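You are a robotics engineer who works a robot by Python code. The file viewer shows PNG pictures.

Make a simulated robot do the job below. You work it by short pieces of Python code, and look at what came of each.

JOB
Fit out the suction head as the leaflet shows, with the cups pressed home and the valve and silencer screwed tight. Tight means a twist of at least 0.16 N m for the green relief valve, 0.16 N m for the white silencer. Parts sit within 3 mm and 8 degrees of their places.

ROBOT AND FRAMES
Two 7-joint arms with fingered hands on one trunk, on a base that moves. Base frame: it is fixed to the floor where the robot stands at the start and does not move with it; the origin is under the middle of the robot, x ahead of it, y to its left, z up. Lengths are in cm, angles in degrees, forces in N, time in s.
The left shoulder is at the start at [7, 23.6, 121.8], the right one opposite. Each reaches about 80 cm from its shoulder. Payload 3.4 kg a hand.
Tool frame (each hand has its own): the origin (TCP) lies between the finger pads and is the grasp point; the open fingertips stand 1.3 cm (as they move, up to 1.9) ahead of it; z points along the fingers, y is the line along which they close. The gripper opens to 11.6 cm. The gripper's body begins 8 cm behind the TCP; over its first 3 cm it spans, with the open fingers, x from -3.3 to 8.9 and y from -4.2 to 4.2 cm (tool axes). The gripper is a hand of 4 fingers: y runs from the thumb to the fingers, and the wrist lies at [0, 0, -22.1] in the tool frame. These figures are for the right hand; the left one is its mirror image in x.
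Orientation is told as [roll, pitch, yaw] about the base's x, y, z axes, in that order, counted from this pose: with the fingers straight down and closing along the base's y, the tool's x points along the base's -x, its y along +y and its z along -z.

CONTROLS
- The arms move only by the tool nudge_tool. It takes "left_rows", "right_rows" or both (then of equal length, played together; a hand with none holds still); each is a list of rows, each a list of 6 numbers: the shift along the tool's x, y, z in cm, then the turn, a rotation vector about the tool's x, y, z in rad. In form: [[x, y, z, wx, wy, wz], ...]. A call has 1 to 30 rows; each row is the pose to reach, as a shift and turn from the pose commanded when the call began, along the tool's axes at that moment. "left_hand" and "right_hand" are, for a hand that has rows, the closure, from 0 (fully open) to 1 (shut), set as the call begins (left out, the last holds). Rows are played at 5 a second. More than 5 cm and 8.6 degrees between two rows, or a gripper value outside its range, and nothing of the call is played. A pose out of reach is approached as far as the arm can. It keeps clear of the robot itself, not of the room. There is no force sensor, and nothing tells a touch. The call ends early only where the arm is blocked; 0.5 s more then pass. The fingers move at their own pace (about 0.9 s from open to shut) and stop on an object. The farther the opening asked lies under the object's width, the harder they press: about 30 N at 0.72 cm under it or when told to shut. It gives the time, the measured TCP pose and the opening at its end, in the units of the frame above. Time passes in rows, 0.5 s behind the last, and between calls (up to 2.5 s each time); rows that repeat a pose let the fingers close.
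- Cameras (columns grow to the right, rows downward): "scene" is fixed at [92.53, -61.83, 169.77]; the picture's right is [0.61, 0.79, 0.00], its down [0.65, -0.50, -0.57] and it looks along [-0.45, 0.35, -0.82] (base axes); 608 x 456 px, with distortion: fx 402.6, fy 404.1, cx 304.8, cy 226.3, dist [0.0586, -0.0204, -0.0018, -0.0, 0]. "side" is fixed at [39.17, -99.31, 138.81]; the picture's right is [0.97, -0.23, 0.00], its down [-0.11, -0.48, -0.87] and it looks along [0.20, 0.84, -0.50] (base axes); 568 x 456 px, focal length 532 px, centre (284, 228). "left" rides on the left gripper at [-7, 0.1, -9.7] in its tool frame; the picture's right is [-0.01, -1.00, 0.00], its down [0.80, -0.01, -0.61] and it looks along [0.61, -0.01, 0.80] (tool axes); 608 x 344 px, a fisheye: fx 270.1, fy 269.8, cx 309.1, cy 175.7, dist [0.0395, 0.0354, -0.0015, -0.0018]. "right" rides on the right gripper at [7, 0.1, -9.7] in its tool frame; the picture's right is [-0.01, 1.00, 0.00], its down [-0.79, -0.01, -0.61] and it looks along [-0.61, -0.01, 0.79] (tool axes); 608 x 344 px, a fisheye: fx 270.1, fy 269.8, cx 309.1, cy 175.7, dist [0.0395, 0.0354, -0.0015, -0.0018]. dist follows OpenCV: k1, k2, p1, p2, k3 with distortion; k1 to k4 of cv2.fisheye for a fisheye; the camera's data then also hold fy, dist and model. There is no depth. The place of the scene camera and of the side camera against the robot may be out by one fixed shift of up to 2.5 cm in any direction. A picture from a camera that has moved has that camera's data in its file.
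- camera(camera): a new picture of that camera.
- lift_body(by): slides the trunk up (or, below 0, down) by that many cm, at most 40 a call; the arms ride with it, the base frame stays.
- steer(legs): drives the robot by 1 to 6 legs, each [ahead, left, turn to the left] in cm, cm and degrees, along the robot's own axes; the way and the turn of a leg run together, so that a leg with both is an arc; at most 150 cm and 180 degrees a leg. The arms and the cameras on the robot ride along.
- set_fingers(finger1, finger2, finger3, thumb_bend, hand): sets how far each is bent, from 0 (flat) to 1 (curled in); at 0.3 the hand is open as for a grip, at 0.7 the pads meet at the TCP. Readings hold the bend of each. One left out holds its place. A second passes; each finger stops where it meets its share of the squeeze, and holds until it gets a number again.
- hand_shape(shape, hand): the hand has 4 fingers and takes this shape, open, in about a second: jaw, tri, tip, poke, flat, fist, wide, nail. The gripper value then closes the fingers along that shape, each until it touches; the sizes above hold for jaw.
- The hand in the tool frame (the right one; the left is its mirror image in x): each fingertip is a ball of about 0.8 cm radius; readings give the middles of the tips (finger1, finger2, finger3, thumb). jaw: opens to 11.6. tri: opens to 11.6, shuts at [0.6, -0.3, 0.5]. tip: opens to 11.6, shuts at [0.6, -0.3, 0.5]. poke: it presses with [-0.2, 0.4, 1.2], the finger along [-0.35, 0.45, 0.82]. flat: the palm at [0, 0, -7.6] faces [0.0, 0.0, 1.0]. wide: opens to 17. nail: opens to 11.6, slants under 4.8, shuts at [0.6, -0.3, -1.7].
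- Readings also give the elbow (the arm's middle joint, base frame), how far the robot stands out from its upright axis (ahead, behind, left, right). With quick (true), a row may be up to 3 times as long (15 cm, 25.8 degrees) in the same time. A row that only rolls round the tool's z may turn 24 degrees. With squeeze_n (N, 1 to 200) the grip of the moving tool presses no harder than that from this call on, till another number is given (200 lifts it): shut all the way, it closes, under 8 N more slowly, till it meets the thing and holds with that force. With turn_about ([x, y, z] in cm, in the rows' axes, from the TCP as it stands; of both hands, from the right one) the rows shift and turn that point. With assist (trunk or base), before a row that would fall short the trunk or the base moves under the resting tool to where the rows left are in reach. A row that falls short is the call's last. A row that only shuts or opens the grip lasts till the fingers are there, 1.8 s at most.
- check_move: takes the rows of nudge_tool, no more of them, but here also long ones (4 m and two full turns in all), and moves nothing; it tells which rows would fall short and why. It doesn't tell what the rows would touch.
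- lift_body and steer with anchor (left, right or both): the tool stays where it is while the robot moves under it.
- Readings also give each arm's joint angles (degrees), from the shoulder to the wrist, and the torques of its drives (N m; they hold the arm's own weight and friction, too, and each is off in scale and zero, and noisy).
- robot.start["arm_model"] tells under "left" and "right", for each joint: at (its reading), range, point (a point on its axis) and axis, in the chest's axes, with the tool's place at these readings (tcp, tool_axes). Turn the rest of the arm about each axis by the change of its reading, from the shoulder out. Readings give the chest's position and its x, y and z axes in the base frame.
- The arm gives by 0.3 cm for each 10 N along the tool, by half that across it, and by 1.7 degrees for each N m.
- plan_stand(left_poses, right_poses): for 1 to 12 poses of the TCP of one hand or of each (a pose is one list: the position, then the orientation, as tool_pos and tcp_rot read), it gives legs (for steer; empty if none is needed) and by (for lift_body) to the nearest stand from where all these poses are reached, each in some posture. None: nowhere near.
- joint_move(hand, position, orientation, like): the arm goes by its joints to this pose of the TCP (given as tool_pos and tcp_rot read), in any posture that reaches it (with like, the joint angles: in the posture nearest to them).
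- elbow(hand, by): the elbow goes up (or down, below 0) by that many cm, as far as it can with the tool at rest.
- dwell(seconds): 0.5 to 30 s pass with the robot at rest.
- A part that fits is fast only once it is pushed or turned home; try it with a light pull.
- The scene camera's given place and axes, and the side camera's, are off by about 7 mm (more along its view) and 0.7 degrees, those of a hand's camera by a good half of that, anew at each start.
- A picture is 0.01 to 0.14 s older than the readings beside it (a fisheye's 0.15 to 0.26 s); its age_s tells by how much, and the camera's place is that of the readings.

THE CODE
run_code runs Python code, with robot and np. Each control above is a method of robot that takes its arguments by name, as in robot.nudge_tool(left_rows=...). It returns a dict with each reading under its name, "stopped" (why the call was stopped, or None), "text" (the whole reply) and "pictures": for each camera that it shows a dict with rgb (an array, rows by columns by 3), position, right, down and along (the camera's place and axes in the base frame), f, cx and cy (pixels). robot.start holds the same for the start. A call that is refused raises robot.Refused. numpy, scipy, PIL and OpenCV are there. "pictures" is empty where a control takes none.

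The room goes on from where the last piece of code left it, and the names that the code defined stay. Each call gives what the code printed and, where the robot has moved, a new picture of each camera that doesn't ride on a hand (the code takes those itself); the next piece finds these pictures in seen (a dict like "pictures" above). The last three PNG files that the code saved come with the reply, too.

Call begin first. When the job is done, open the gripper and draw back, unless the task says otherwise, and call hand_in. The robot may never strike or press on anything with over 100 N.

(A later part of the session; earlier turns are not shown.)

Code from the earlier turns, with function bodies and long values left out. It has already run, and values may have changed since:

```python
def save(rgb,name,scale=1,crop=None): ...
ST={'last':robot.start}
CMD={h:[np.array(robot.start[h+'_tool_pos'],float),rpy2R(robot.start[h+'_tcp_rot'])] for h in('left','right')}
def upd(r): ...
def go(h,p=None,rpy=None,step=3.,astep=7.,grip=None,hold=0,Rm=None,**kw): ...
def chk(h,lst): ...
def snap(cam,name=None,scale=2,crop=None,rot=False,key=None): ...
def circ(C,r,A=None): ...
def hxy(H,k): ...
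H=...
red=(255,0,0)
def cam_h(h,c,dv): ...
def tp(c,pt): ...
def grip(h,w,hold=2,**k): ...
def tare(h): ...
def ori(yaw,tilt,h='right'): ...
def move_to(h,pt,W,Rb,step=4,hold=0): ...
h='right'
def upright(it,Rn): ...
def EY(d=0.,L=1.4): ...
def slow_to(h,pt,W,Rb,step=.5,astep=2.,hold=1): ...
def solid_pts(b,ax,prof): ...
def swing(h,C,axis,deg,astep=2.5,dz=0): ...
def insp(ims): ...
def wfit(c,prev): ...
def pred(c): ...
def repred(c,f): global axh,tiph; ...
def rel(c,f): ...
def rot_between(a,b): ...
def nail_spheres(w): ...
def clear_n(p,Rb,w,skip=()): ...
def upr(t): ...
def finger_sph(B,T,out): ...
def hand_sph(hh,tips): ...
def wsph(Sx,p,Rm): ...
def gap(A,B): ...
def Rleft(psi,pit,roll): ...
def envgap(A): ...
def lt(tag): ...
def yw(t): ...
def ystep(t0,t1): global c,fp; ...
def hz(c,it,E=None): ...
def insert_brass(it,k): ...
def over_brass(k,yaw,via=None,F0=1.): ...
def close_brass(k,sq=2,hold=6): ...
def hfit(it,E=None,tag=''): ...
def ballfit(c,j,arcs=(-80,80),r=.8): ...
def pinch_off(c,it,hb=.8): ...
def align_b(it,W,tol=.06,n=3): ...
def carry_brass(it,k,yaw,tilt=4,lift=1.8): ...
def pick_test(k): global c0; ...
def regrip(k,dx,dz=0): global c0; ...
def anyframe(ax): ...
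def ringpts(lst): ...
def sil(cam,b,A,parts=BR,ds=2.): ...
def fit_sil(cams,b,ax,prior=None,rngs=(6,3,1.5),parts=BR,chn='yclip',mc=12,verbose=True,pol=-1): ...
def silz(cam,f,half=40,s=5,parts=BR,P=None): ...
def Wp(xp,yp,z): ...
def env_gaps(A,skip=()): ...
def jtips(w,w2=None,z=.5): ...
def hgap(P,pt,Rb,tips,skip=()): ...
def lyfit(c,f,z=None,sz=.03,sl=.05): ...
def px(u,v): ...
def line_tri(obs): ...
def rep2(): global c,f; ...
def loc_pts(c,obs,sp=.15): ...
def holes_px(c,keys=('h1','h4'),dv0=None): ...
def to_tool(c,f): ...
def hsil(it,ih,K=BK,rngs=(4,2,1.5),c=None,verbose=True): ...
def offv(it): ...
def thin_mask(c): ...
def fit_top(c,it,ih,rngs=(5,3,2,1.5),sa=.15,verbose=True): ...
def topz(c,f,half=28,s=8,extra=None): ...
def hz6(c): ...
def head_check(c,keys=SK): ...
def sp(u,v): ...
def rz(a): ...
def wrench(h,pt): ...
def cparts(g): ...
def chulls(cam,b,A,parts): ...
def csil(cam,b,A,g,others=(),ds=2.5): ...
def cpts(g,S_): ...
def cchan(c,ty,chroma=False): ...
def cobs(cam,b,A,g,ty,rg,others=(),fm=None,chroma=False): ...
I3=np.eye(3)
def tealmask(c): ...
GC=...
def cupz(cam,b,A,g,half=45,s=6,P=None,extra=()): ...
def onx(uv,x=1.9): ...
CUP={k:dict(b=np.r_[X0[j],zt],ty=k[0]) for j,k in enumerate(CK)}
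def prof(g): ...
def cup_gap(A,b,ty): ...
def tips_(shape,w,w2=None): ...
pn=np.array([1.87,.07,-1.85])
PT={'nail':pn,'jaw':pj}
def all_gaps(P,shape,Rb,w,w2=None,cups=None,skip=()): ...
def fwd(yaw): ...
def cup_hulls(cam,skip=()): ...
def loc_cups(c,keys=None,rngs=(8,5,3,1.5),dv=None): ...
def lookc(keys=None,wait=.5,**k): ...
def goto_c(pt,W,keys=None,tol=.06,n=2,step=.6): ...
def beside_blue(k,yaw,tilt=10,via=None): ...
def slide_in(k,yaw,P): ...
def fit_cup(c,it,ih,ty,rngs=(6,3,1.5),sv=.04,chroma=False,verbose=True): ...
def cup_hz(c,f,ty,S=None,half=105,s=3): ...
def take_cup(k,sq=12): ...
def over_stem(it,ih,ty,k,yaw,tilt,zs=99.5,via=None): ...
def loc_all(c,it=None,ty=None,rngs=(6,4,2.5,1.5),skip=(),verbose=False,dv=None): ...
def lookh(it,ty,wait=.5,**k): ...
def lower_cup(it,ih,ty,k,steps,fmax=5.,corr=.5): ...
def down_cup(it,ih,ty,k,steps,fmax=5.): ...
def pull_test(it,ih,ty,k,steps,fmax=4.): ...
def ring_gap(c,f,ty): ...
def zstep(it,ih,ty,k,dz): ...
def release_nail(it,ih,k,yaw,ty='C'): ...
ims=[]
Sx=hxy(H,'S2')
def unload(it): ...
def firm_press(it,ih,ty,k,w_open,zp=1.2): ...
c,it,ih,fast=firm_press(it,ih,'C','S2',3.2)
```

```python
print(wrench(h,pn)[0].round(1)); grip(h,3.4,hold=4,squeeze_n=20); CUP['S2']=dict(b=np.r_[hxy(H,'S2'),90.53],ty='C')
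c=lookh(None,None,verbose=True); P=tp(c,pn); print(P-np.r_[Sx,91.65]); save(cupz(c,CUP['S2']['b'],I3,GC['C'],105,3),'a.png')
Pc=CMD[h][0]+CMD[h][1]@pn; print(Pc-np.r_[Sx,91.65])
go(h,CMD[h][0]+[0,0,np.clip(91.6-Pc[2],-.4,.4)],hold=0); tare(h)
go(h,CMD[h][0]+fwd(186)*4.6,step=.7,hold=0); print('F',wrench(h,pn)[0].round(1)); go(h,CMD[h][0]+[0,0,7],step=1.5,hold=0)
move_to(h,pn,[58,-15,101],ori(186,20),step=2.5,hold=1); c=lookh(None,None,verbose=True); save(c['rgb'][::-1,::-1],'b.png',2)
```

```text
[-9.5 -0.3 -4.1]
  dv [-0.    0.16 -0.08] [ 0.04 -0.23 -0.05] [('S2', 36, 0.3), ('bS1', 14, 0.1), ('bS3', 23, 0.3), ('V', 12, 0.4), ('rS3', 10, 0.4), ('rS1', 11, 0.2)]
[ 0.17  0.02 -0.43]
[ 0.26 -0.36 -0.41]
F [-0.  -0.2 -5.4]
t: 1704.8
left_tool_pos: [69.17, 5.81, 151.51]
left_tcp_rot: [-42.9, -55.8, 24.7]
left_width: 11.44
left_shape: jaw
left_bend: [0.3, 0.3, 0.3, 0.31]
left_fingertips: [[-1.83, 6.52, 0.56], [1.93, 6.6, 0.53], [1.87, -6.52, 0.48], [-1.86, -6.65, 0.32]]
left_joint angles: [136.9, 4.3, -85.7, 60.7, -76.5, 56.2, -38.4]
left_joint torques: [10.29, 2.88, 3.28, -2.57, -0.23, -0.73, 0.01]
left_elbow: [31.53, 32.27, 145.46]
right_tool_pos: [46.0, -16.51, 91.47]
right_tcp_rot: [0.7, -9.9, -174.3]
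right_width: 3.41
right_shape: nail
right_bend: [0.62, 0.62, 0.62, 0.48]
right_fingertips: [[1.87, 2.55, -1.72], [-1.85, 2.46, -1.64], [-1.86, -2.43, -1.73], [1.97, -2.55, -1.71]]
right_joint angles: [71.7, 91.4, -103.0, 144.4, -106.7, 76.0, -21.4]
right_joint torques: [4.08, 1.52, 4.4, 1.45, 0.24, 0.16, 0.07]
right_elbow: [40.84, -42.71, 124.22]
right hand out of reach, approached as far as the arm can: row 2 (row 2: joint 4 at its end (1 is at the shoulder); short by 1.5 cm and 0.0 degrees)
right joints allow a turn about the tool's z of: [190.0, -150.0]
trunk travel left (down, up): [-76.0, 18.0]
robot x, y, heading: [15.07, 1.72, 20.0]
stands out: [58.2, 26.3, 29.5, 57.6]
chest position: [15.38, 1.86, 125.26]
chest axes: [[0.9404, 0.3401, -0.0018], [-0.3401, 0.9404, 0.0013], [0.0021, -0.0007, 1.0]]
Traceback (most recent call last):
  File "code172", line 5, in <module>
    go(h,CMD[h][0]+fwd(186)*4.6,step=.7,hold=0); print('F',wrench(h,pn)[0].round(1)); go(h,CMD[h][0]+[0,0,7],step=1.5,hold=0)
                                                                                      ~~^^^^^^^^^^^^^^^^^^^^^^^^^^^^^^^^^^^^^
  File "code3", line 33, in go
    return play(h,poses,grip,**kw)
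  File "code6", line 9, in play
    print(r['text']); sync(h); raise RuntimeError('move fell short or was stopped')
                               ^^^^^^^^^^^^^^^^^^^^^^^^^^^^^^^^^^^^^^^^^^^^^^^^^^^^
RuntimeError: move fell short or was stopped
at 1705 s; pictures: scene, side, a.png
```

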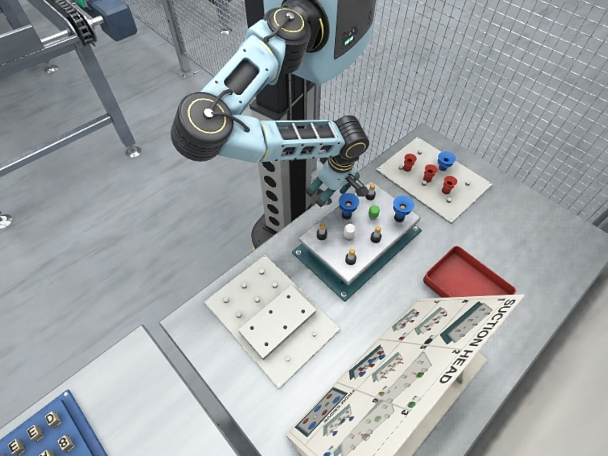

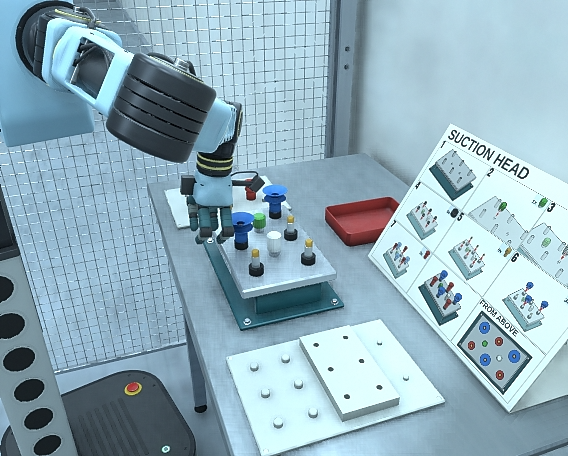

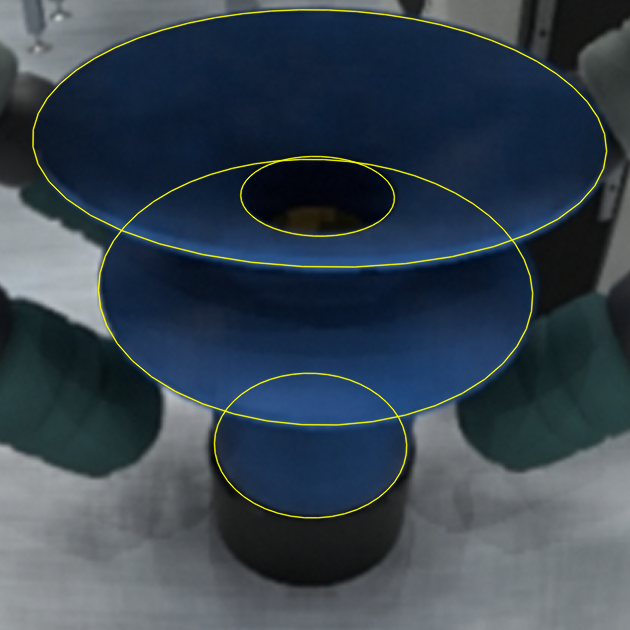

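```python
P=CMD[h][0]+CMD[h][1]@pn; print(P,[all_gaps(P+[0,0,z],'nail',ori(186,t),3.4)[0] for z,t in((0,10),(.3,18),(1,24),(3,24),(5,24))])
move_to(h,pn,P+[0,0,.5],ori(186,24),step=1); move_to(h,pn,P+[0,0,5],ori(186,24),step=1.5)
move_to(h,pn,[58,-15,101],ori(186,20),step=2.5,hold=1); c=lookh(None,None,verbose=True); save(c['rgb'][::-1,::-1],'b.png',2); print(ST['last']['right_joint angles'])
```

```text
[ 48.15 -16.34  92.97] [(1.88, 'S2'), (1.88, 'S2'), (1.74, 'S2'), (1.72, 'S2'), (2.89, 'S2')]
  dv [-0.02  0.04 -0.01] [-0.06  0.14  0.01] [('S4', 23, 0.2), ('S2', 32, 0.3), ('bS1', 28, 0.6), ('sS1', 7, 0.3), ('bS3', 31, 0.5), ('sS3', 7, 0.2), ('V', 22, 0.4), ('rS3', 17, 0.2), ('rS2', 8, 1.0), ('rS1', 17, 0.1)]
[80.6, 78.2, -88.2, 120.1, -79.0, 95.9, -34.2]
at 1709 s; pictures: scene, side, b.png
```

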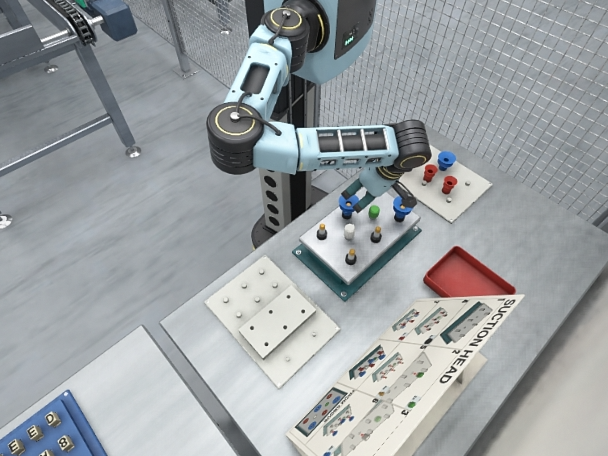

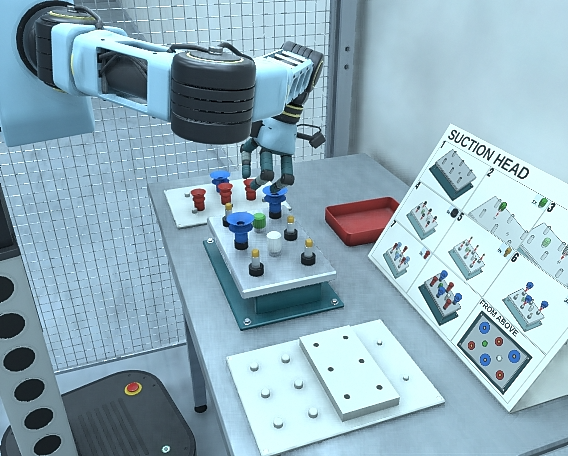

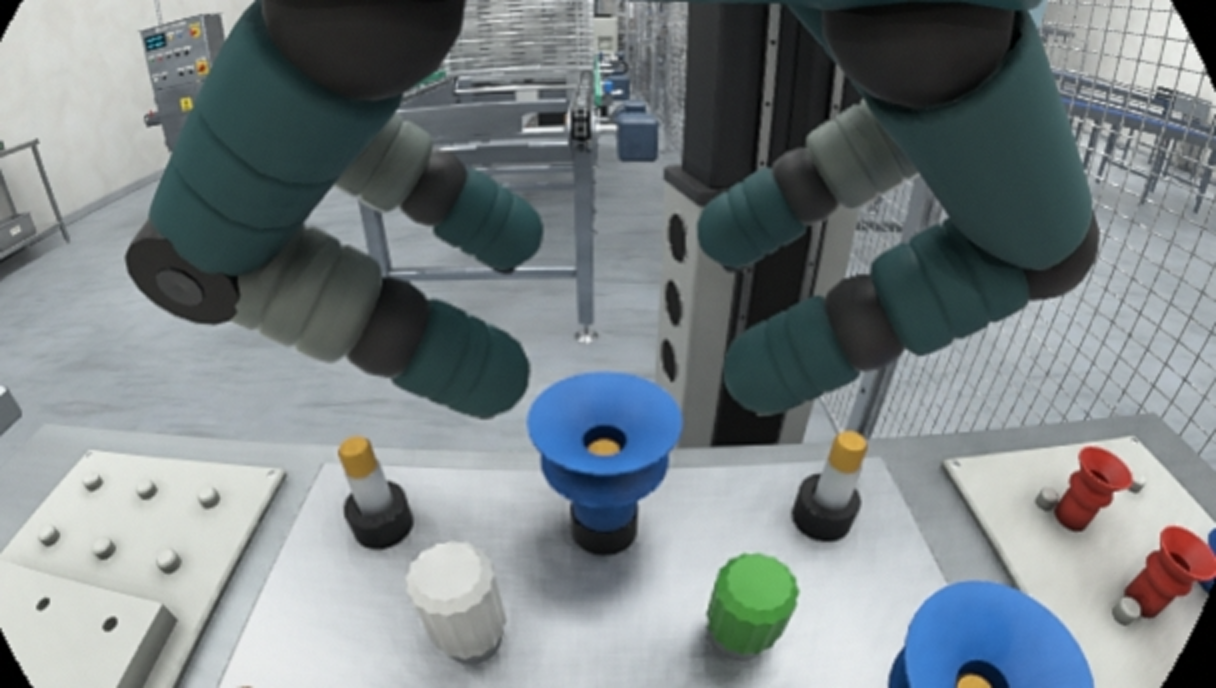

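```python
h='right'
P=CUP['C2']['b']+[0,0,1.15]
for yaw in (66,81,96,111,126):
    print('pick',yaw,all_gaps(P,'nail',ori(yaw,10),3.3,skip=('C2',))[:3], all_gaps(P+fwd(yaw)*3.9,'nail',ori(yaw,10),3.3)[:3])
Sx=hxy(H,'S6')
for yaw in (-24,-9,6,21,36,51,66,96,186):
    Pp=np.r_[Sx,91.65]
    print('place',yaw,all_gaps(Pp,'nail',ori(yaw,10),3.4,skip=('S6',))[:3], all_gaps(Pp+fwd(yaw)*4,'nail',ori(yaw,10),3.4,skip=('S6',))[:3])
print(ST['last']['right_joint angles'])
print([ (j['range']) for j in robot.start['arm_model']['right']['joints']] if 'joints' in robot.start['arm_model']['right'] else robot.start['arm_model']['right'].keys())
c=snap('scene','s.png',2)
```

```text
pick 66 [(0.02, 'D3'), (1.85, 'D2'), (2.22, 'D1')] [(1.48, 'C2'), (2.4, 'D2'), (3.36, 'D3')]
pick 81 [(1.35, 'D3'), (1.64, 'D2'), (2.99, 'D1')] [(1.48, 'C2'), (2.2, 'D2'), (4.57, 'D3')]
pick 96 [(1.64, 'D2'), (2.78, 'D3'), (4.22, 'D1')] [(1.48, 'C2'), (2.17, 'D2'), (4.02, 'D3')]
pick 111 [(1.66, 'D2'), (2.23, 'D3'), (2.82, 'D1')] [(1.48, 'C2'), (2.3, 'D2'), (3.59, 'D3')]
pick 126 [(1.69, 'D1'), (1.7, 'D3'), (2.07, 'D2')] [(1.48, 'C2'), (2.58, 'D2'), (3.34, 'D3')]
place -24 [(0.64, 'rS6'), (1.56, 'plate'), (2.44, 'S5')] [(1.56, 'plate'), (2.62, 'rS6'), (2.91, 'column')]
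place -9 [(0.64, 'rS6'), (1.28, 'S5'), (1.56, 'plate')] [(1.56, 'plate'), (2.62, 'rS6'), (3.2, 'column')]
place 6 [(0.64, 'rS6'), (1.04, 'S5'), (1.56, 'plate')] [(1.57, 'plate'), (2.62, 'rS6'), (2.63, 'S5')]
place 21 [(0.64, 'rS6'), (0.68, 'W'), (1.23, 'S5')] [(0.98, 'S5'), (1.56, 'plate'), (2.62, 'rS6')]
place 36 [(-0.45, 'W'), (0.64, 'rS6'), (0.75, 'S5')] [(0.2, 'S5'), (1.56, 'plate'), (2.23, 'rS5')]
place 51 [(-0.81, 'W'), (0.64, 'rS6'), (1.45, 'S5')] [(-0.01, 'S5'), (1.42, 'W'), (1.56, 'plate')]
place 66 [(-0.17, 'W'), (0.64, 'rS6'), (1.56, 'plate')] [(-1.04, 'S5'), (-0.05, 'W'), (1.0, 'rS5')]
place 96 [(-0.92, 'W'), (0.64, 'rS6'), (1.56, 'plate')] [(-1.11, 'W'), (0.11, 'S2'), (1.15, 'S5')]
place 186 [(-0.89, 'W'), (0.64, 'rS6'), (0.94, 'S5')] [(-1.11, 'W'), (-0.19, 'S2'), (1.48, 'S3')]
[80.6, 78.2, -88.2, 120.1, -79.0, 95.9, -34.2]
dict_keys(['at', 'range', 'point', 'axis', 'slides', 'tcp', 'tool_axes'])
at 1709 s; pictures: s.png
```

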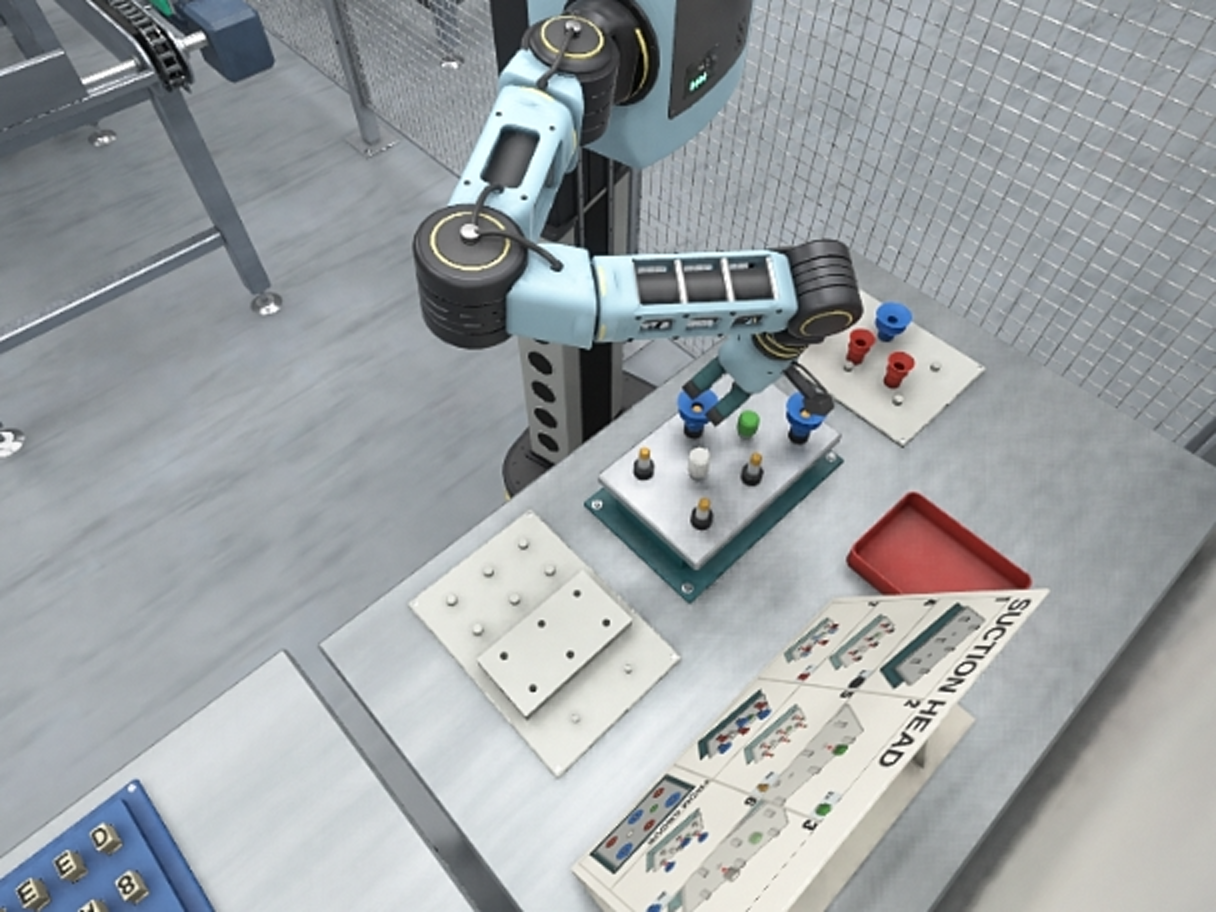

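```python
print(robot.start['arm_model']['right']['range'])
ims=[]
c,P=beside_blue('C2',96)
print(ST['last']['right_joint angles'])
save(c['rgb'][::-1,::-1],'a.png',2)
```

```text
[[-66.0, 170.0], [-23.0, 147.0], [-147.0, 147.0], [2.0, 144.0], [-164.0, 164.0], [-115.0, 115.0], [-172.0, 172.0]]
  err [0.26, 0.09, 0.15] med 0.13 [('C2', 159)]
  err [0.02, 0.0, -0.09] med 0.12 [('C2', 149)]
  err [0.04, -0.07, -0.21] med 0.25 [('C2', 265)]
  err [-0.07, 0.01, 0.04] med 0.24 [('C2', 253)]
[67.7, -3.0, -100.7, 65.5, -106.5, 62.8, 86.6]
at 1720 s; pictures: scene, side, a.png
```

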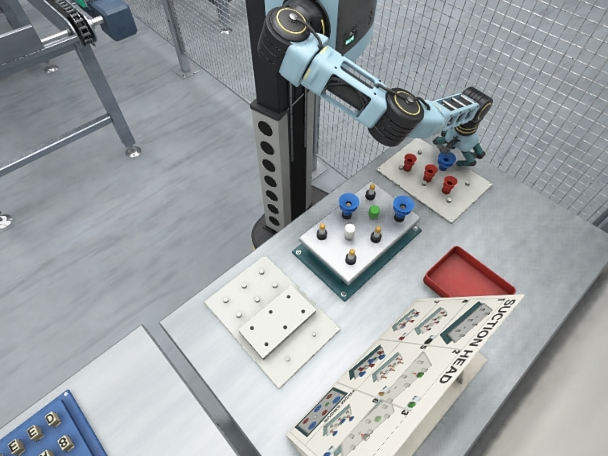

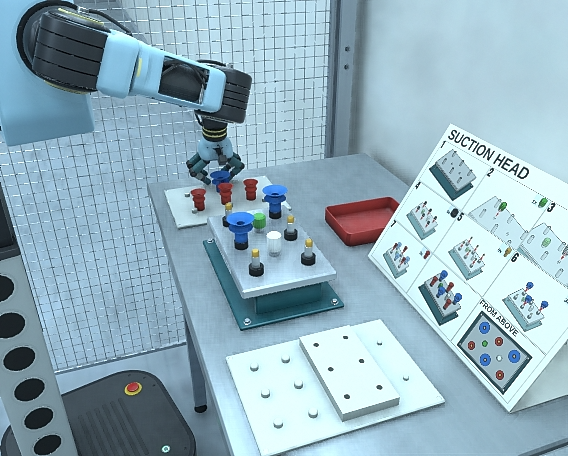

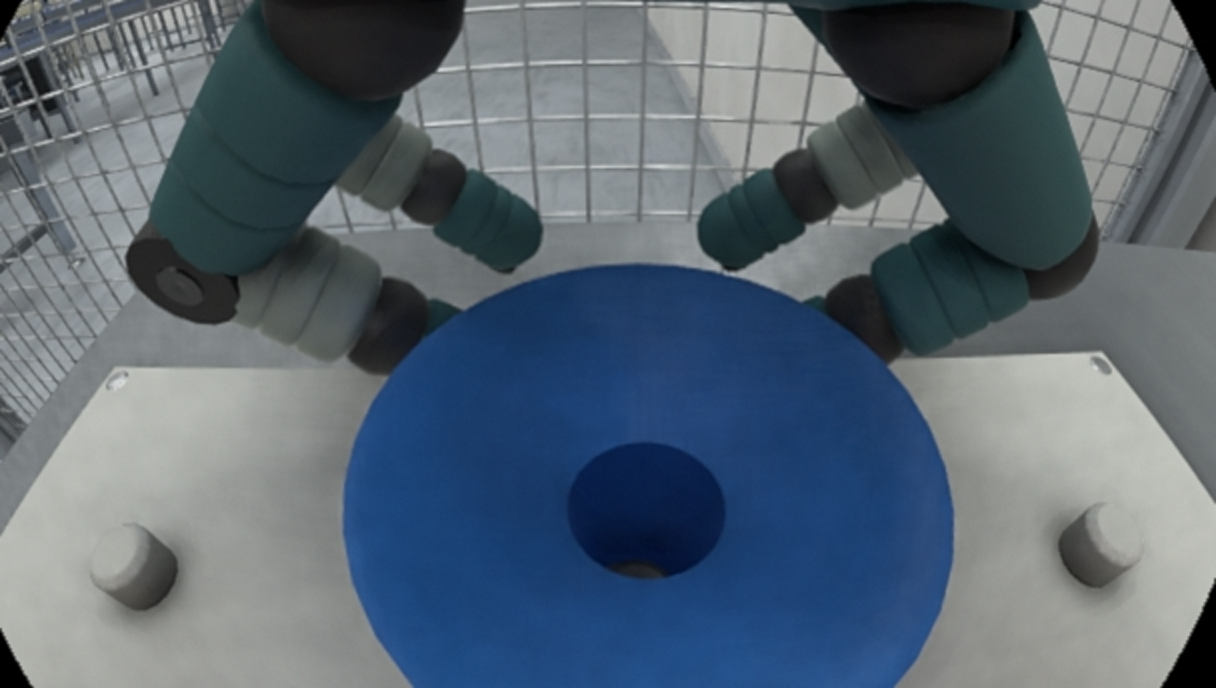

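```python
Sx=hxy(H,'S6')
def tcp_for(W,yaw,tilt,pt=pn):
    Rb=ori(yaw,tilt); return (np.array(W)-Rb@np.array(pt),[0,-tilt,yaw])
chk(h,[tcp_for([53,21,99.5],96,10),tcp_for([58,0,99.5],48,10),tcp_for(np.r_[Sx,99.5],0,10),tcp_for(np.r_[Sx,91.5],0,10),tcp_for(np.r_[Sx,91.5]+fwd(0)*4,0,10)])
print(ST['last']['right_elbow'] if 'right_elbow' in ST['last'] else [k for k in ST['last']])
c=slide_in('C2',96,P)
it,ih=take_cup('C2')
save(np.hstack(ims),'a.png',1)
```

```text
every row is in reach
right fingertips at the last pose, as now bent (base frame): [[67.0, -21.2, 91.3], [70.8, -21.2, 91.9], [70.8, -26.2, 91.9], [67.1, -26.2, 91.3]]
[51.58, -5.54, 114.21]
  at [-0.24  1.84  0.03] F [-0.  -0.   0.1] med 0.13
  at [-0.   -0.02  0.11] F [ 0.1  0.  -0. ] med 0.25
  err [0.01, 0.02, -0.11] med 0.25 [('C2', 119), ('D2', 100), ('D3', 65)]
  err [-0.04, 0.01, 0.04] med 0.26 [('C2', 132), ('D2', 106), ('D3', 62)]
   cup base moved in hand [ 0.06  0.02 -0.14] tilt 1.1 n [25, 2, 117, 6] med 0.12 w 1.24
[[1.81, 1.68, -1.92], [-1.93, 0.46, -1.85], [-1.85, -0.58, -1.96], [1.95, -1.57, -1.78]]
   cup base moved in hand [ 0.06  0.03 -0.14] tilt 1.1 n [29, 3, 125, 3] med 0.12 w 1.24
at 1728 s; pictures: scene, side, a.png
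```

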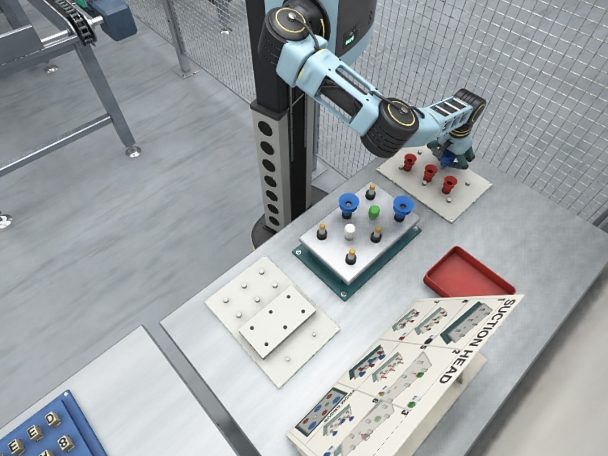

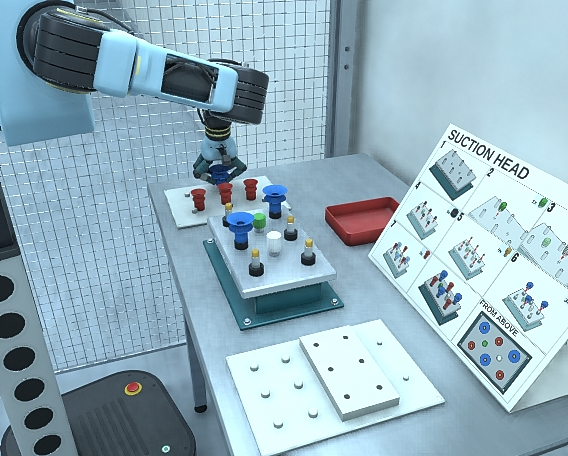

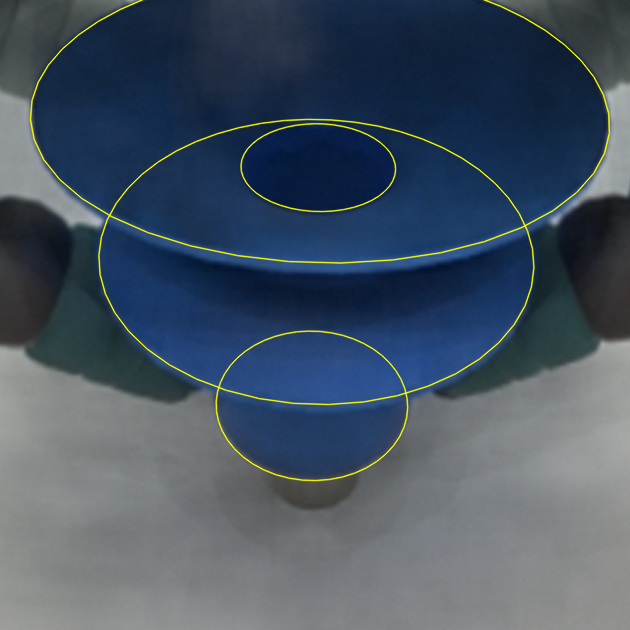

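```python
cs=seen['scene']
def ray_z(c,u,v,z):
    d=np.array(c['along'])+np.array(c['right'])*(u-c['cx'])/c['f']+np.array(c['down'])*(v-c['cy'])/c['f']; p=np.array(c['position']); return p+d*(z-p[2])/d[2]
print('leaflet foot',ray_z(cs,288,437,82.5).round(1),ray_z(cs,415,302,82.5).round(1))
ims=[]
c,it=over_stem(it,ih,'C','S6',0,10,via=48)
print(ST['last']['right_joint angles'])
save(np.hstack(ims),'a.png',1); save(c['rgb'][::-1,::-1],'b.png',2)
```

```text
leaflet foot [ 81.6 -57.5  82.5] [ 77.1 -17.3  82.5]
gaps [(0.07, 'rS6'), (1.37, 'plate'), (1.4, 'S5')] open [(0.45, 'rS6'), (1.09, 'S5'), (1.36, 'plate')]
  dv [ 0.06  0.12 -0.06] [-0.26  0.    0.09] [('S4', 8, 0.1), ('bS5', 52, 0.9), ('sS5', 9, 0.1), ('bS6', 27, 0.1), ('sS6', 18, 0.1), ('rS6', 11, 0.4), ('rS5', 17, 0.4)]
   cup base moved in hand [ 0.04  0.01 -0.1 ] tilt 1.9 n [36, 3, 83, 17] med 0.15 w 1.18
  err [-0.17, -0.11, -0.46] axis [-0.002, -0.029] med 0.21 ['S4', 'bS5', 'sS5', 'bS6', 'sS6', 'rS6', 'rS5']
   cup base moved in hand [ 0.04  0.01 -0.1 ] tilt 1.9 n [36, 4, 93, 17] med 0.13 w 1.18
  err [0.01, 0.05, 0.03] axis [-0.001, -0.03] med 0.20 ['S4', 'bS5', 'sS5', 'bS6', 'sS6', 'rS6', 'rS5']
   cup base moved in hand [ 0.04  0.01 -0.1 ] tilt 1.8 n [36, 4, 90, 16] med 0.13 w 1.18
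  err [0.01, 0.05, 0.03] axis [-0.001, -0.03] med 0.22 ['S4', 'bS5', 'sS5', 'bS6', 'sS6', 'rS6', 'rS5']
   cup base moved in hand [ 0.04  0.01 -0.1 ] tilt 1.9 n [36, 3, 86, 17] med 0.13 w 1.18
  err [0.04, -0.01, -0.09] axis [-0.004, -0.029] med 0.21 ['S4', 'bS5', 'sS5', 'bS6', 'sS6', 'rS6', 'rS5']
[73.3, 94.2, -92.3, 120.6, -106.0, 66.6, 140.0]
at 1740 s; pictures: scene, side, a.png, b.png
```

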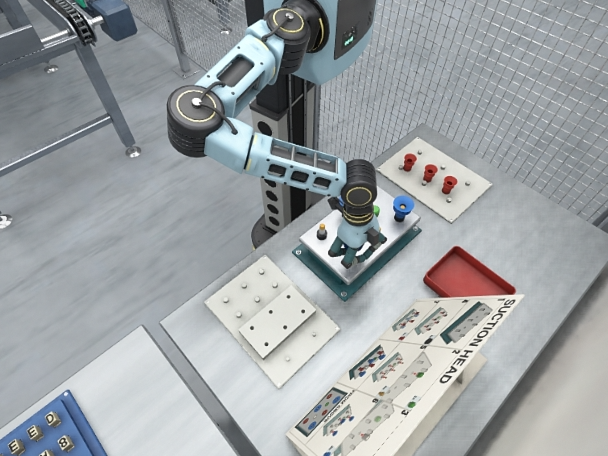

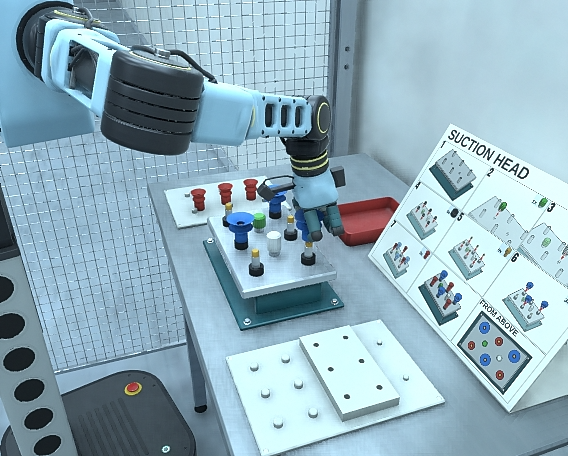

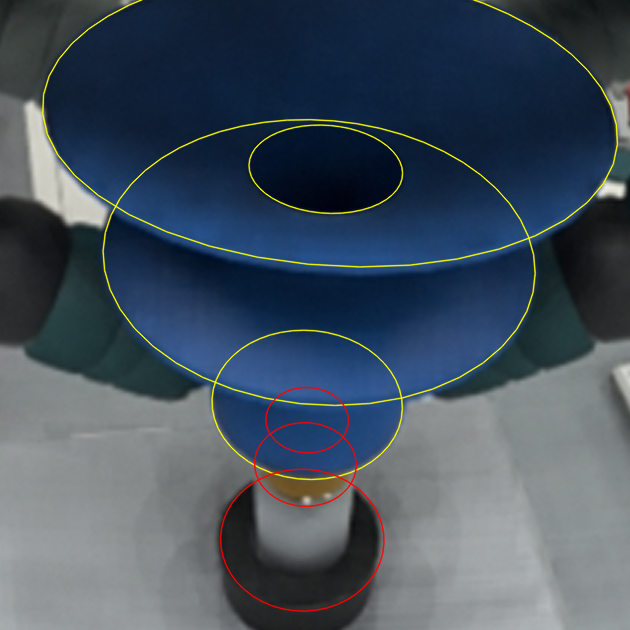

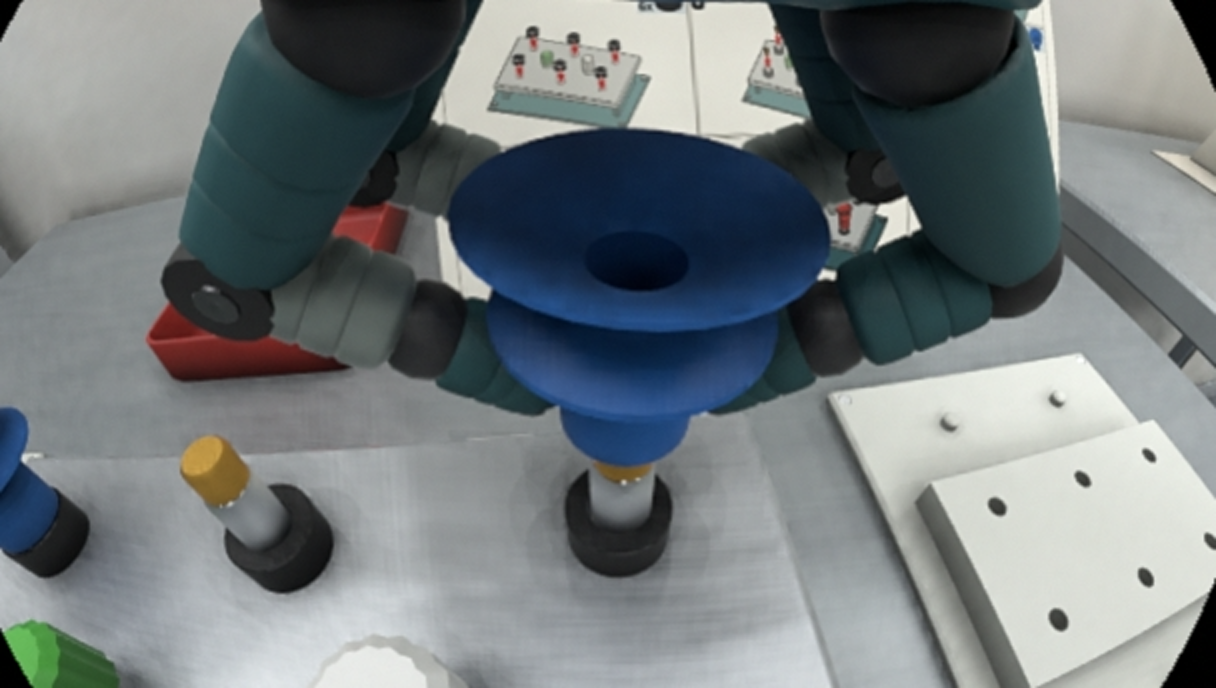

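```python
def realign(it,ih,ty,k,z=93.95,n=4):
    Sx=hxy(H,k); W=np.r_[Sx,z]
    move_to(h,it['b'],CMD[h][0]+CMD[h][1]@it['b'],upright(it,CMD[h][1]))
    for i in range(n):
        c=lookh(it,ty); it=fit_cup(c,it,ih,ty); e=W-tp(c,it['b']); print('  err',e.round(2).tolist(),'axis',(c['tool'][1]@it['ax'])[:2].round(3).tolist(),'med %.2f'%c['med'])
        assert np.linalg.norm(e[:2])<.7 and it['med']<.4
        if np.linalg.norm(e[:2])<.05 and abs(e[2])<.15 or i==n-1: break
        go(h,CMD[h][0]+e*.8,step=.5,hold=0)
    return c,it
c,it=realign(it,ih,'C','S6')
tare(h); go(h,CMD[h][0]+[0,0,-.75],step=.25)
c,it,ok=down_cup(it,ih,'C','S6',[.35]*6+[.3,.2]+[.15]*5,fmax=12)
print(ok,'gap',ring_gap(c,it,'C'))
save(cup_hz(c,it,'C',hxy(H,'S6')),'a.png',1)
```

```text
cup base moved in hand [ 0.04  0.01 -0.1 ] tilt 1.9 n [36, 3, 92, 18] med 0.13 w 1.18
  err [-0.02, 0.01, -0.09] axis [0.001, 0.0] med 0.18
  base [-0.1  -0.12  2.47] cmdz 2.56 F [ 0.1 -0.1 -0.4] in hand [ 0.04  0.01 -0.1 ] axis [ 0. -0.] w 1.17
  base [-0.04 -0.13  2.02] cmdz 2.21 F [ 0.6 -0.  -1.3] in hand [ 0.04  0.   -0.08] axis [0.   0.03] w 1.17
  base [-0.04 -0.04  1.76] cmdz 1.84 F [ 0.5 -0.1 -1.1] in hand [ 0.04  0.   -0.08] axis [0.   0.03] w 1.17
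  base [-0.15 -0.1   1.3 ] cmdz 1.49 F [ 0.5 -0.1 -1.3] in hand [ 0.04  0.   -0.08] axis [0.   0.03] w 1.17
  base [-0.02 -0.15  1.13] cmdz 1.14 F [ 0.4  0.  -1.1] in hand [ 0.04  0.   -0.08] axis [0.   0.03] w 1.17
  base [-0.05 -0.15  0.71] cmdz 0.78 F [ 0.1 -0.8 -1.7] in hand [ 0.01  0.01 -0.08] axis [-0.02  0.03] w 1.17
  base [-0.03 -0.05  0.54] cmdz 0.49 F [ 0.1 -1.5 -1.8] in hand [ 0.01  0.02 -0.08] axis [-0.01  0.02] w 1.17
  base [-0.03 -0.17  0.2 ] cmdz 0.29 F [-0.1 -1.9  0.1] in hand [ 0.02  0.03 -0.09] axis [-0.    0.02] w 1.17
  base [-0.09 -0.03  0.09] cmdz 0.15 F [ 0.4 -1.3 -1.8] in hand [ 0.03  0.03 -0.11] axis [-0.    0.01] w 1.18
  base [-0.06 -0.1   0.01] cmdz 0.02 F [-0.8 -0.9 -3.5] in hand [ 0.01  0.04 -0.15] axis [ 0. -0.] w 1.23
  base [-0.18 -0.04  0.12] cmdz -0.09 F [-0.1 -2.1 -6.8] in hand [ 0.12  0.05 -0.3 ] axis [ 0.01 -0.  ] w 1.27
  base [-0.05 -0.03  0.09] cmdz -0.11 F [-1.1 -1.5 -9.2] in hand [ 0.08  0.05 -0.32] axis [0.01 0.  ] w 1.27
  base [-0.09 -0.04  0.13] cmdz -0.23 F [-0.9 -1.5 -9.9] in hand [ 0.1   0.03 -0.41] axis [0.01 0.  ] w 1.28
True gap 0.053026387896749405
at 1751 s; pictures: scene, side, a.png
```

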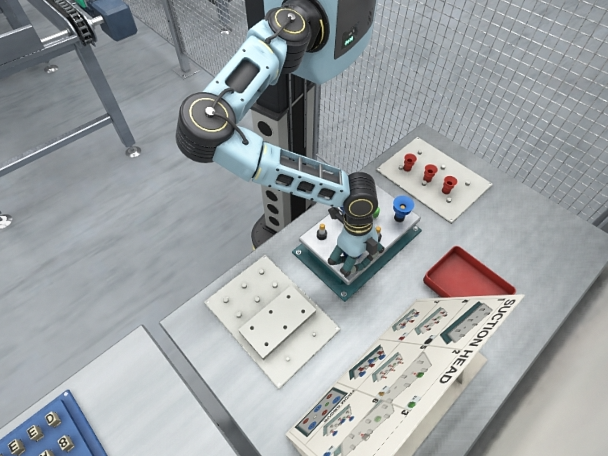

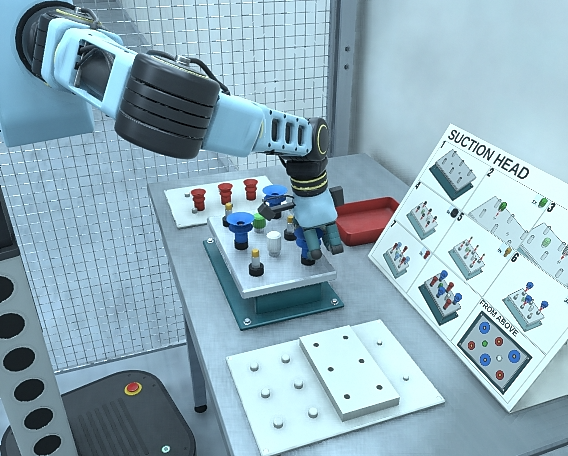

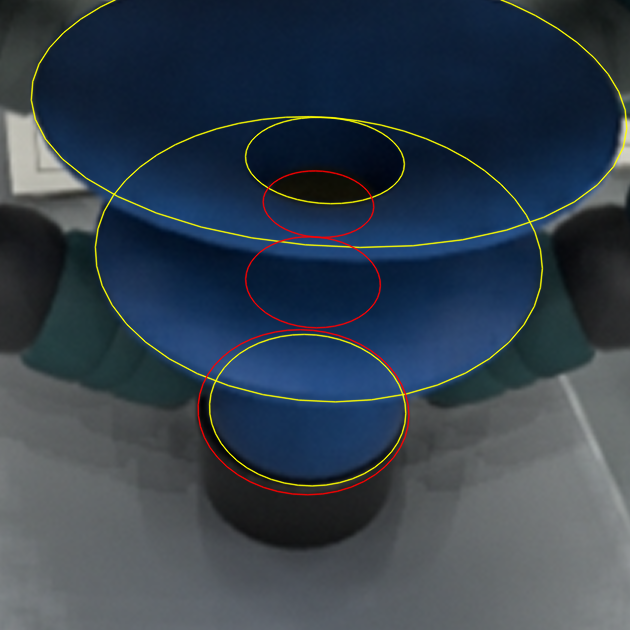

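```python
def repress(it,ih,ty,k,w_open,zp=1.25,fp=20):
    pt=PT[ST['last']['right_shape']]; unload(it); grip(h,w_open,hold=4,squeeze_n=20); upd(robot.dwell(seconds=.5))
    c=cam_h(h,snap(h),np.zeros(6)); it=fit_cup(c,it,it,ty,sv=.5,rngs=(8,4,2,1.5))
    e=CMD[h][1]@(it['b']+zp*it['ax']-pt); print('recentre',e.round(2)); assert np.linalg.norm(e)<.9
    e[:2]*=.5
    go(h,CMD[h][0]+e,step=.3,hold=2); it=dict(b=it['b']-CMD[h][1].T@e,ax=it['ax'])
    c=cam_h(h,snap(h),np.zeros(6)); it=fit_cup(c,it,it,ty,sv=.5,rngs=(8,4,2,1.5)); print('left off',(CMD[h][1]@(it['b']+zp*it['ax']-pt)).round(2))
    tare(h); ih=dict(it)
    go(h,grip=1.,hold=4,squeeze_n=30)
    for dz in[-.2]*2+[-.15]*7:
        c,it,F=zstep(it,ih,ty,k,dz)
        if F[2]<-fp: break
    g0=ring_gap(c,it,ty); go(h,CMD[h][0]+[0,0,-F[2]*.03],hold=0)
    for dz in[.15]*6:
        c,it,F=zstep(it,ih,ty,k,dz)
        if F[2]>6: break
    g1=ring_gap(c,it,ty); print('GAP pushed %.2f pulled %.2f at %.1f N'%(g0,g1,F[2])); ims.append(cup_hz(c,it,ty))
    go(h,CMD[h][0]-[0,0,.35],hold=0); return c,it,ih,(g1-g0<.08 and F[2]>5)
ims=[]
c,it,ih,ok=repress(it,ih,'C','S6',2.8)
print(ok); save(np.hstack(ims),'a.png',1)
```

```text
cup base moved in hand [0.02 0.09 0.03] tilt 0.3 n [20, 13, 98, 19] med 0.35 w 2.76
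recentre [-0.18  0.14  0.5 ]
   cup base moved in hand [-0.19  0.04  0.02] tilt 1.0 n [0, 11, 92, 20] med 0.18 w 2.76
left off [0.08 0.11 0.01]
  dz -0.20 gap 0.073 base z 0.03 F [-1.9 -0.6 -0.4] in hand [ 0.05 -0.    0.01] w 1.16
  dz -0.20 gap 0.074 base z 0.03 F [-2.6  0.4 -5.8] in hand [ 0.03 -0.01 -0.03] w 1.17
  dz -0.15 gap 0.075 base z 0.05 F [-1.3 -0.1 -8.7] in hand [ 0.04 -0.01 -0.09] w 1.18
  dz -0.15 gap 0.083 base z 0.08 F [ -0.7  -0.3 -11. ] in hand [ 0.03 -0.01 -0.11] w 1.2
  dz -0.15 gap 0.070 base z 0.14 F [ -0.   -0.4 -14.1] in hand [ 0.03 -0.02 -0.18] w 1.21
  dz -0.15 gap 0.083 base z 0.06 F [ -0.4   0.  -18. ] in hand [ 0.03 -0.02 -0.2 ] w 1.25
  dz -0.15 gap 0.061 base z 0.09 F [  0.5   0.8 -21.7] in hand [ 0.03 -0.03 -0.26] w 1.26
  dz 0.15 gap 0.086 base z 0.11 F [ 0.8 -2.1 -2.8] in hand [ 0.03 -0.02 -0.13] w 1.24
  dz 0.15 gap 0.075 base z 0.14 F [ 0.6 -2.8  0.4] in hand [ 0.05 -0.02 -0.12] w 1.24
  dz 0.15 gap 0.083 base z 0.14 F [ 0.8 -3.2  2.5] in hand [ 0.04  0.   -0.07] w 1.22
  dz 0.15 gap 0.086 base z 0.12 F [ 0.7 -2.   6.3] in hand [ 0.04 -0.01 -0.03] w 1.19
GAP pushed 0.06 pulled 0.09 at 6.3 N
True
at 1765 s; pictures: scene, side, a.png
```

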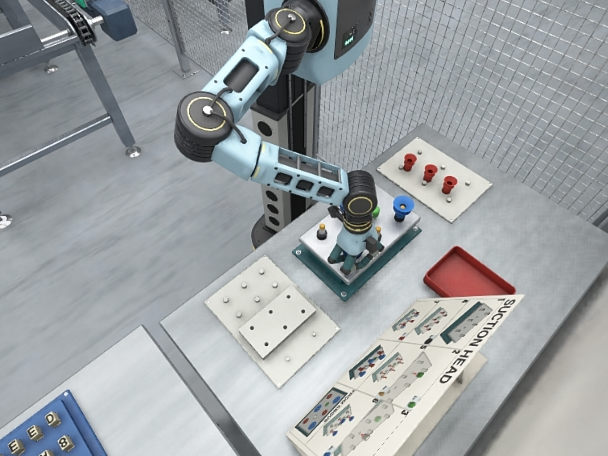

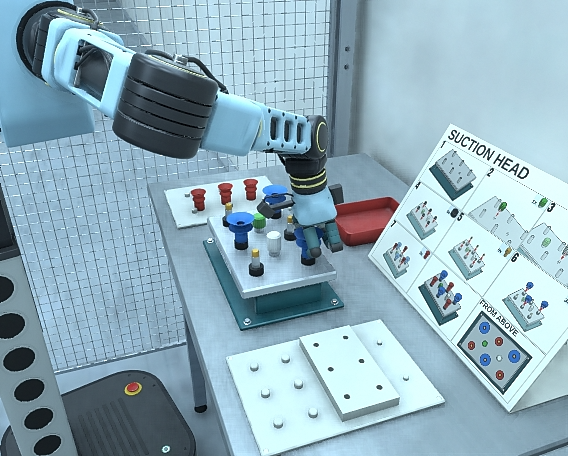

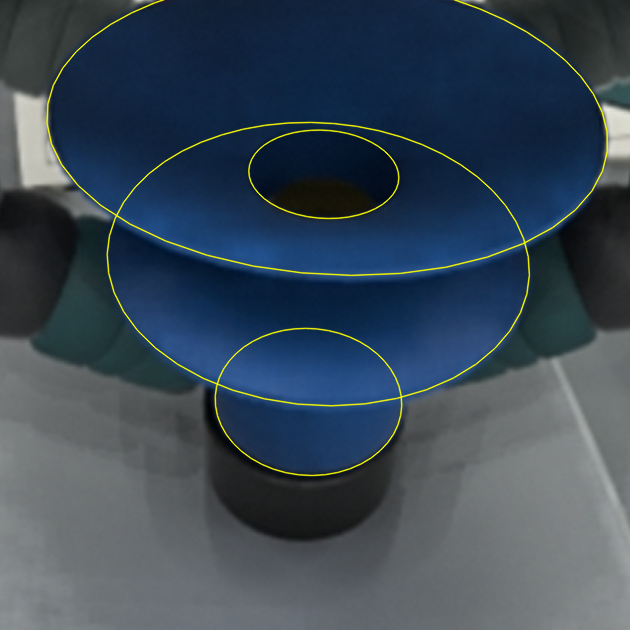

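```python
release_nail(it,ih,'S6',0)
c=lookh(None,None,verbose=True)
ims=[cupz(c,CUP[k]['b'],I3,GC['C'],half=70,s=4,extra=[(circ(np.r_[hxy(H,k),89.17],1.29),red)]) for k in ('S6',)]
save(c['rgb'][::-1,::-1],'b.png',2)
cs=snap('side'); save(cs['rgb'],'a.png',5,crop=(200,170,360,300))
```

```text
pinch z 91.81
F [0.2 0.1 3.1]
  dv [ 0.01  0.08 -0.16] [-0.05 -0.    0.22] [('S6', 37, 0.1), ('bS5', 21, 0.1)]
at 1772 s; pictures: scene, side, b.png, a.png
```

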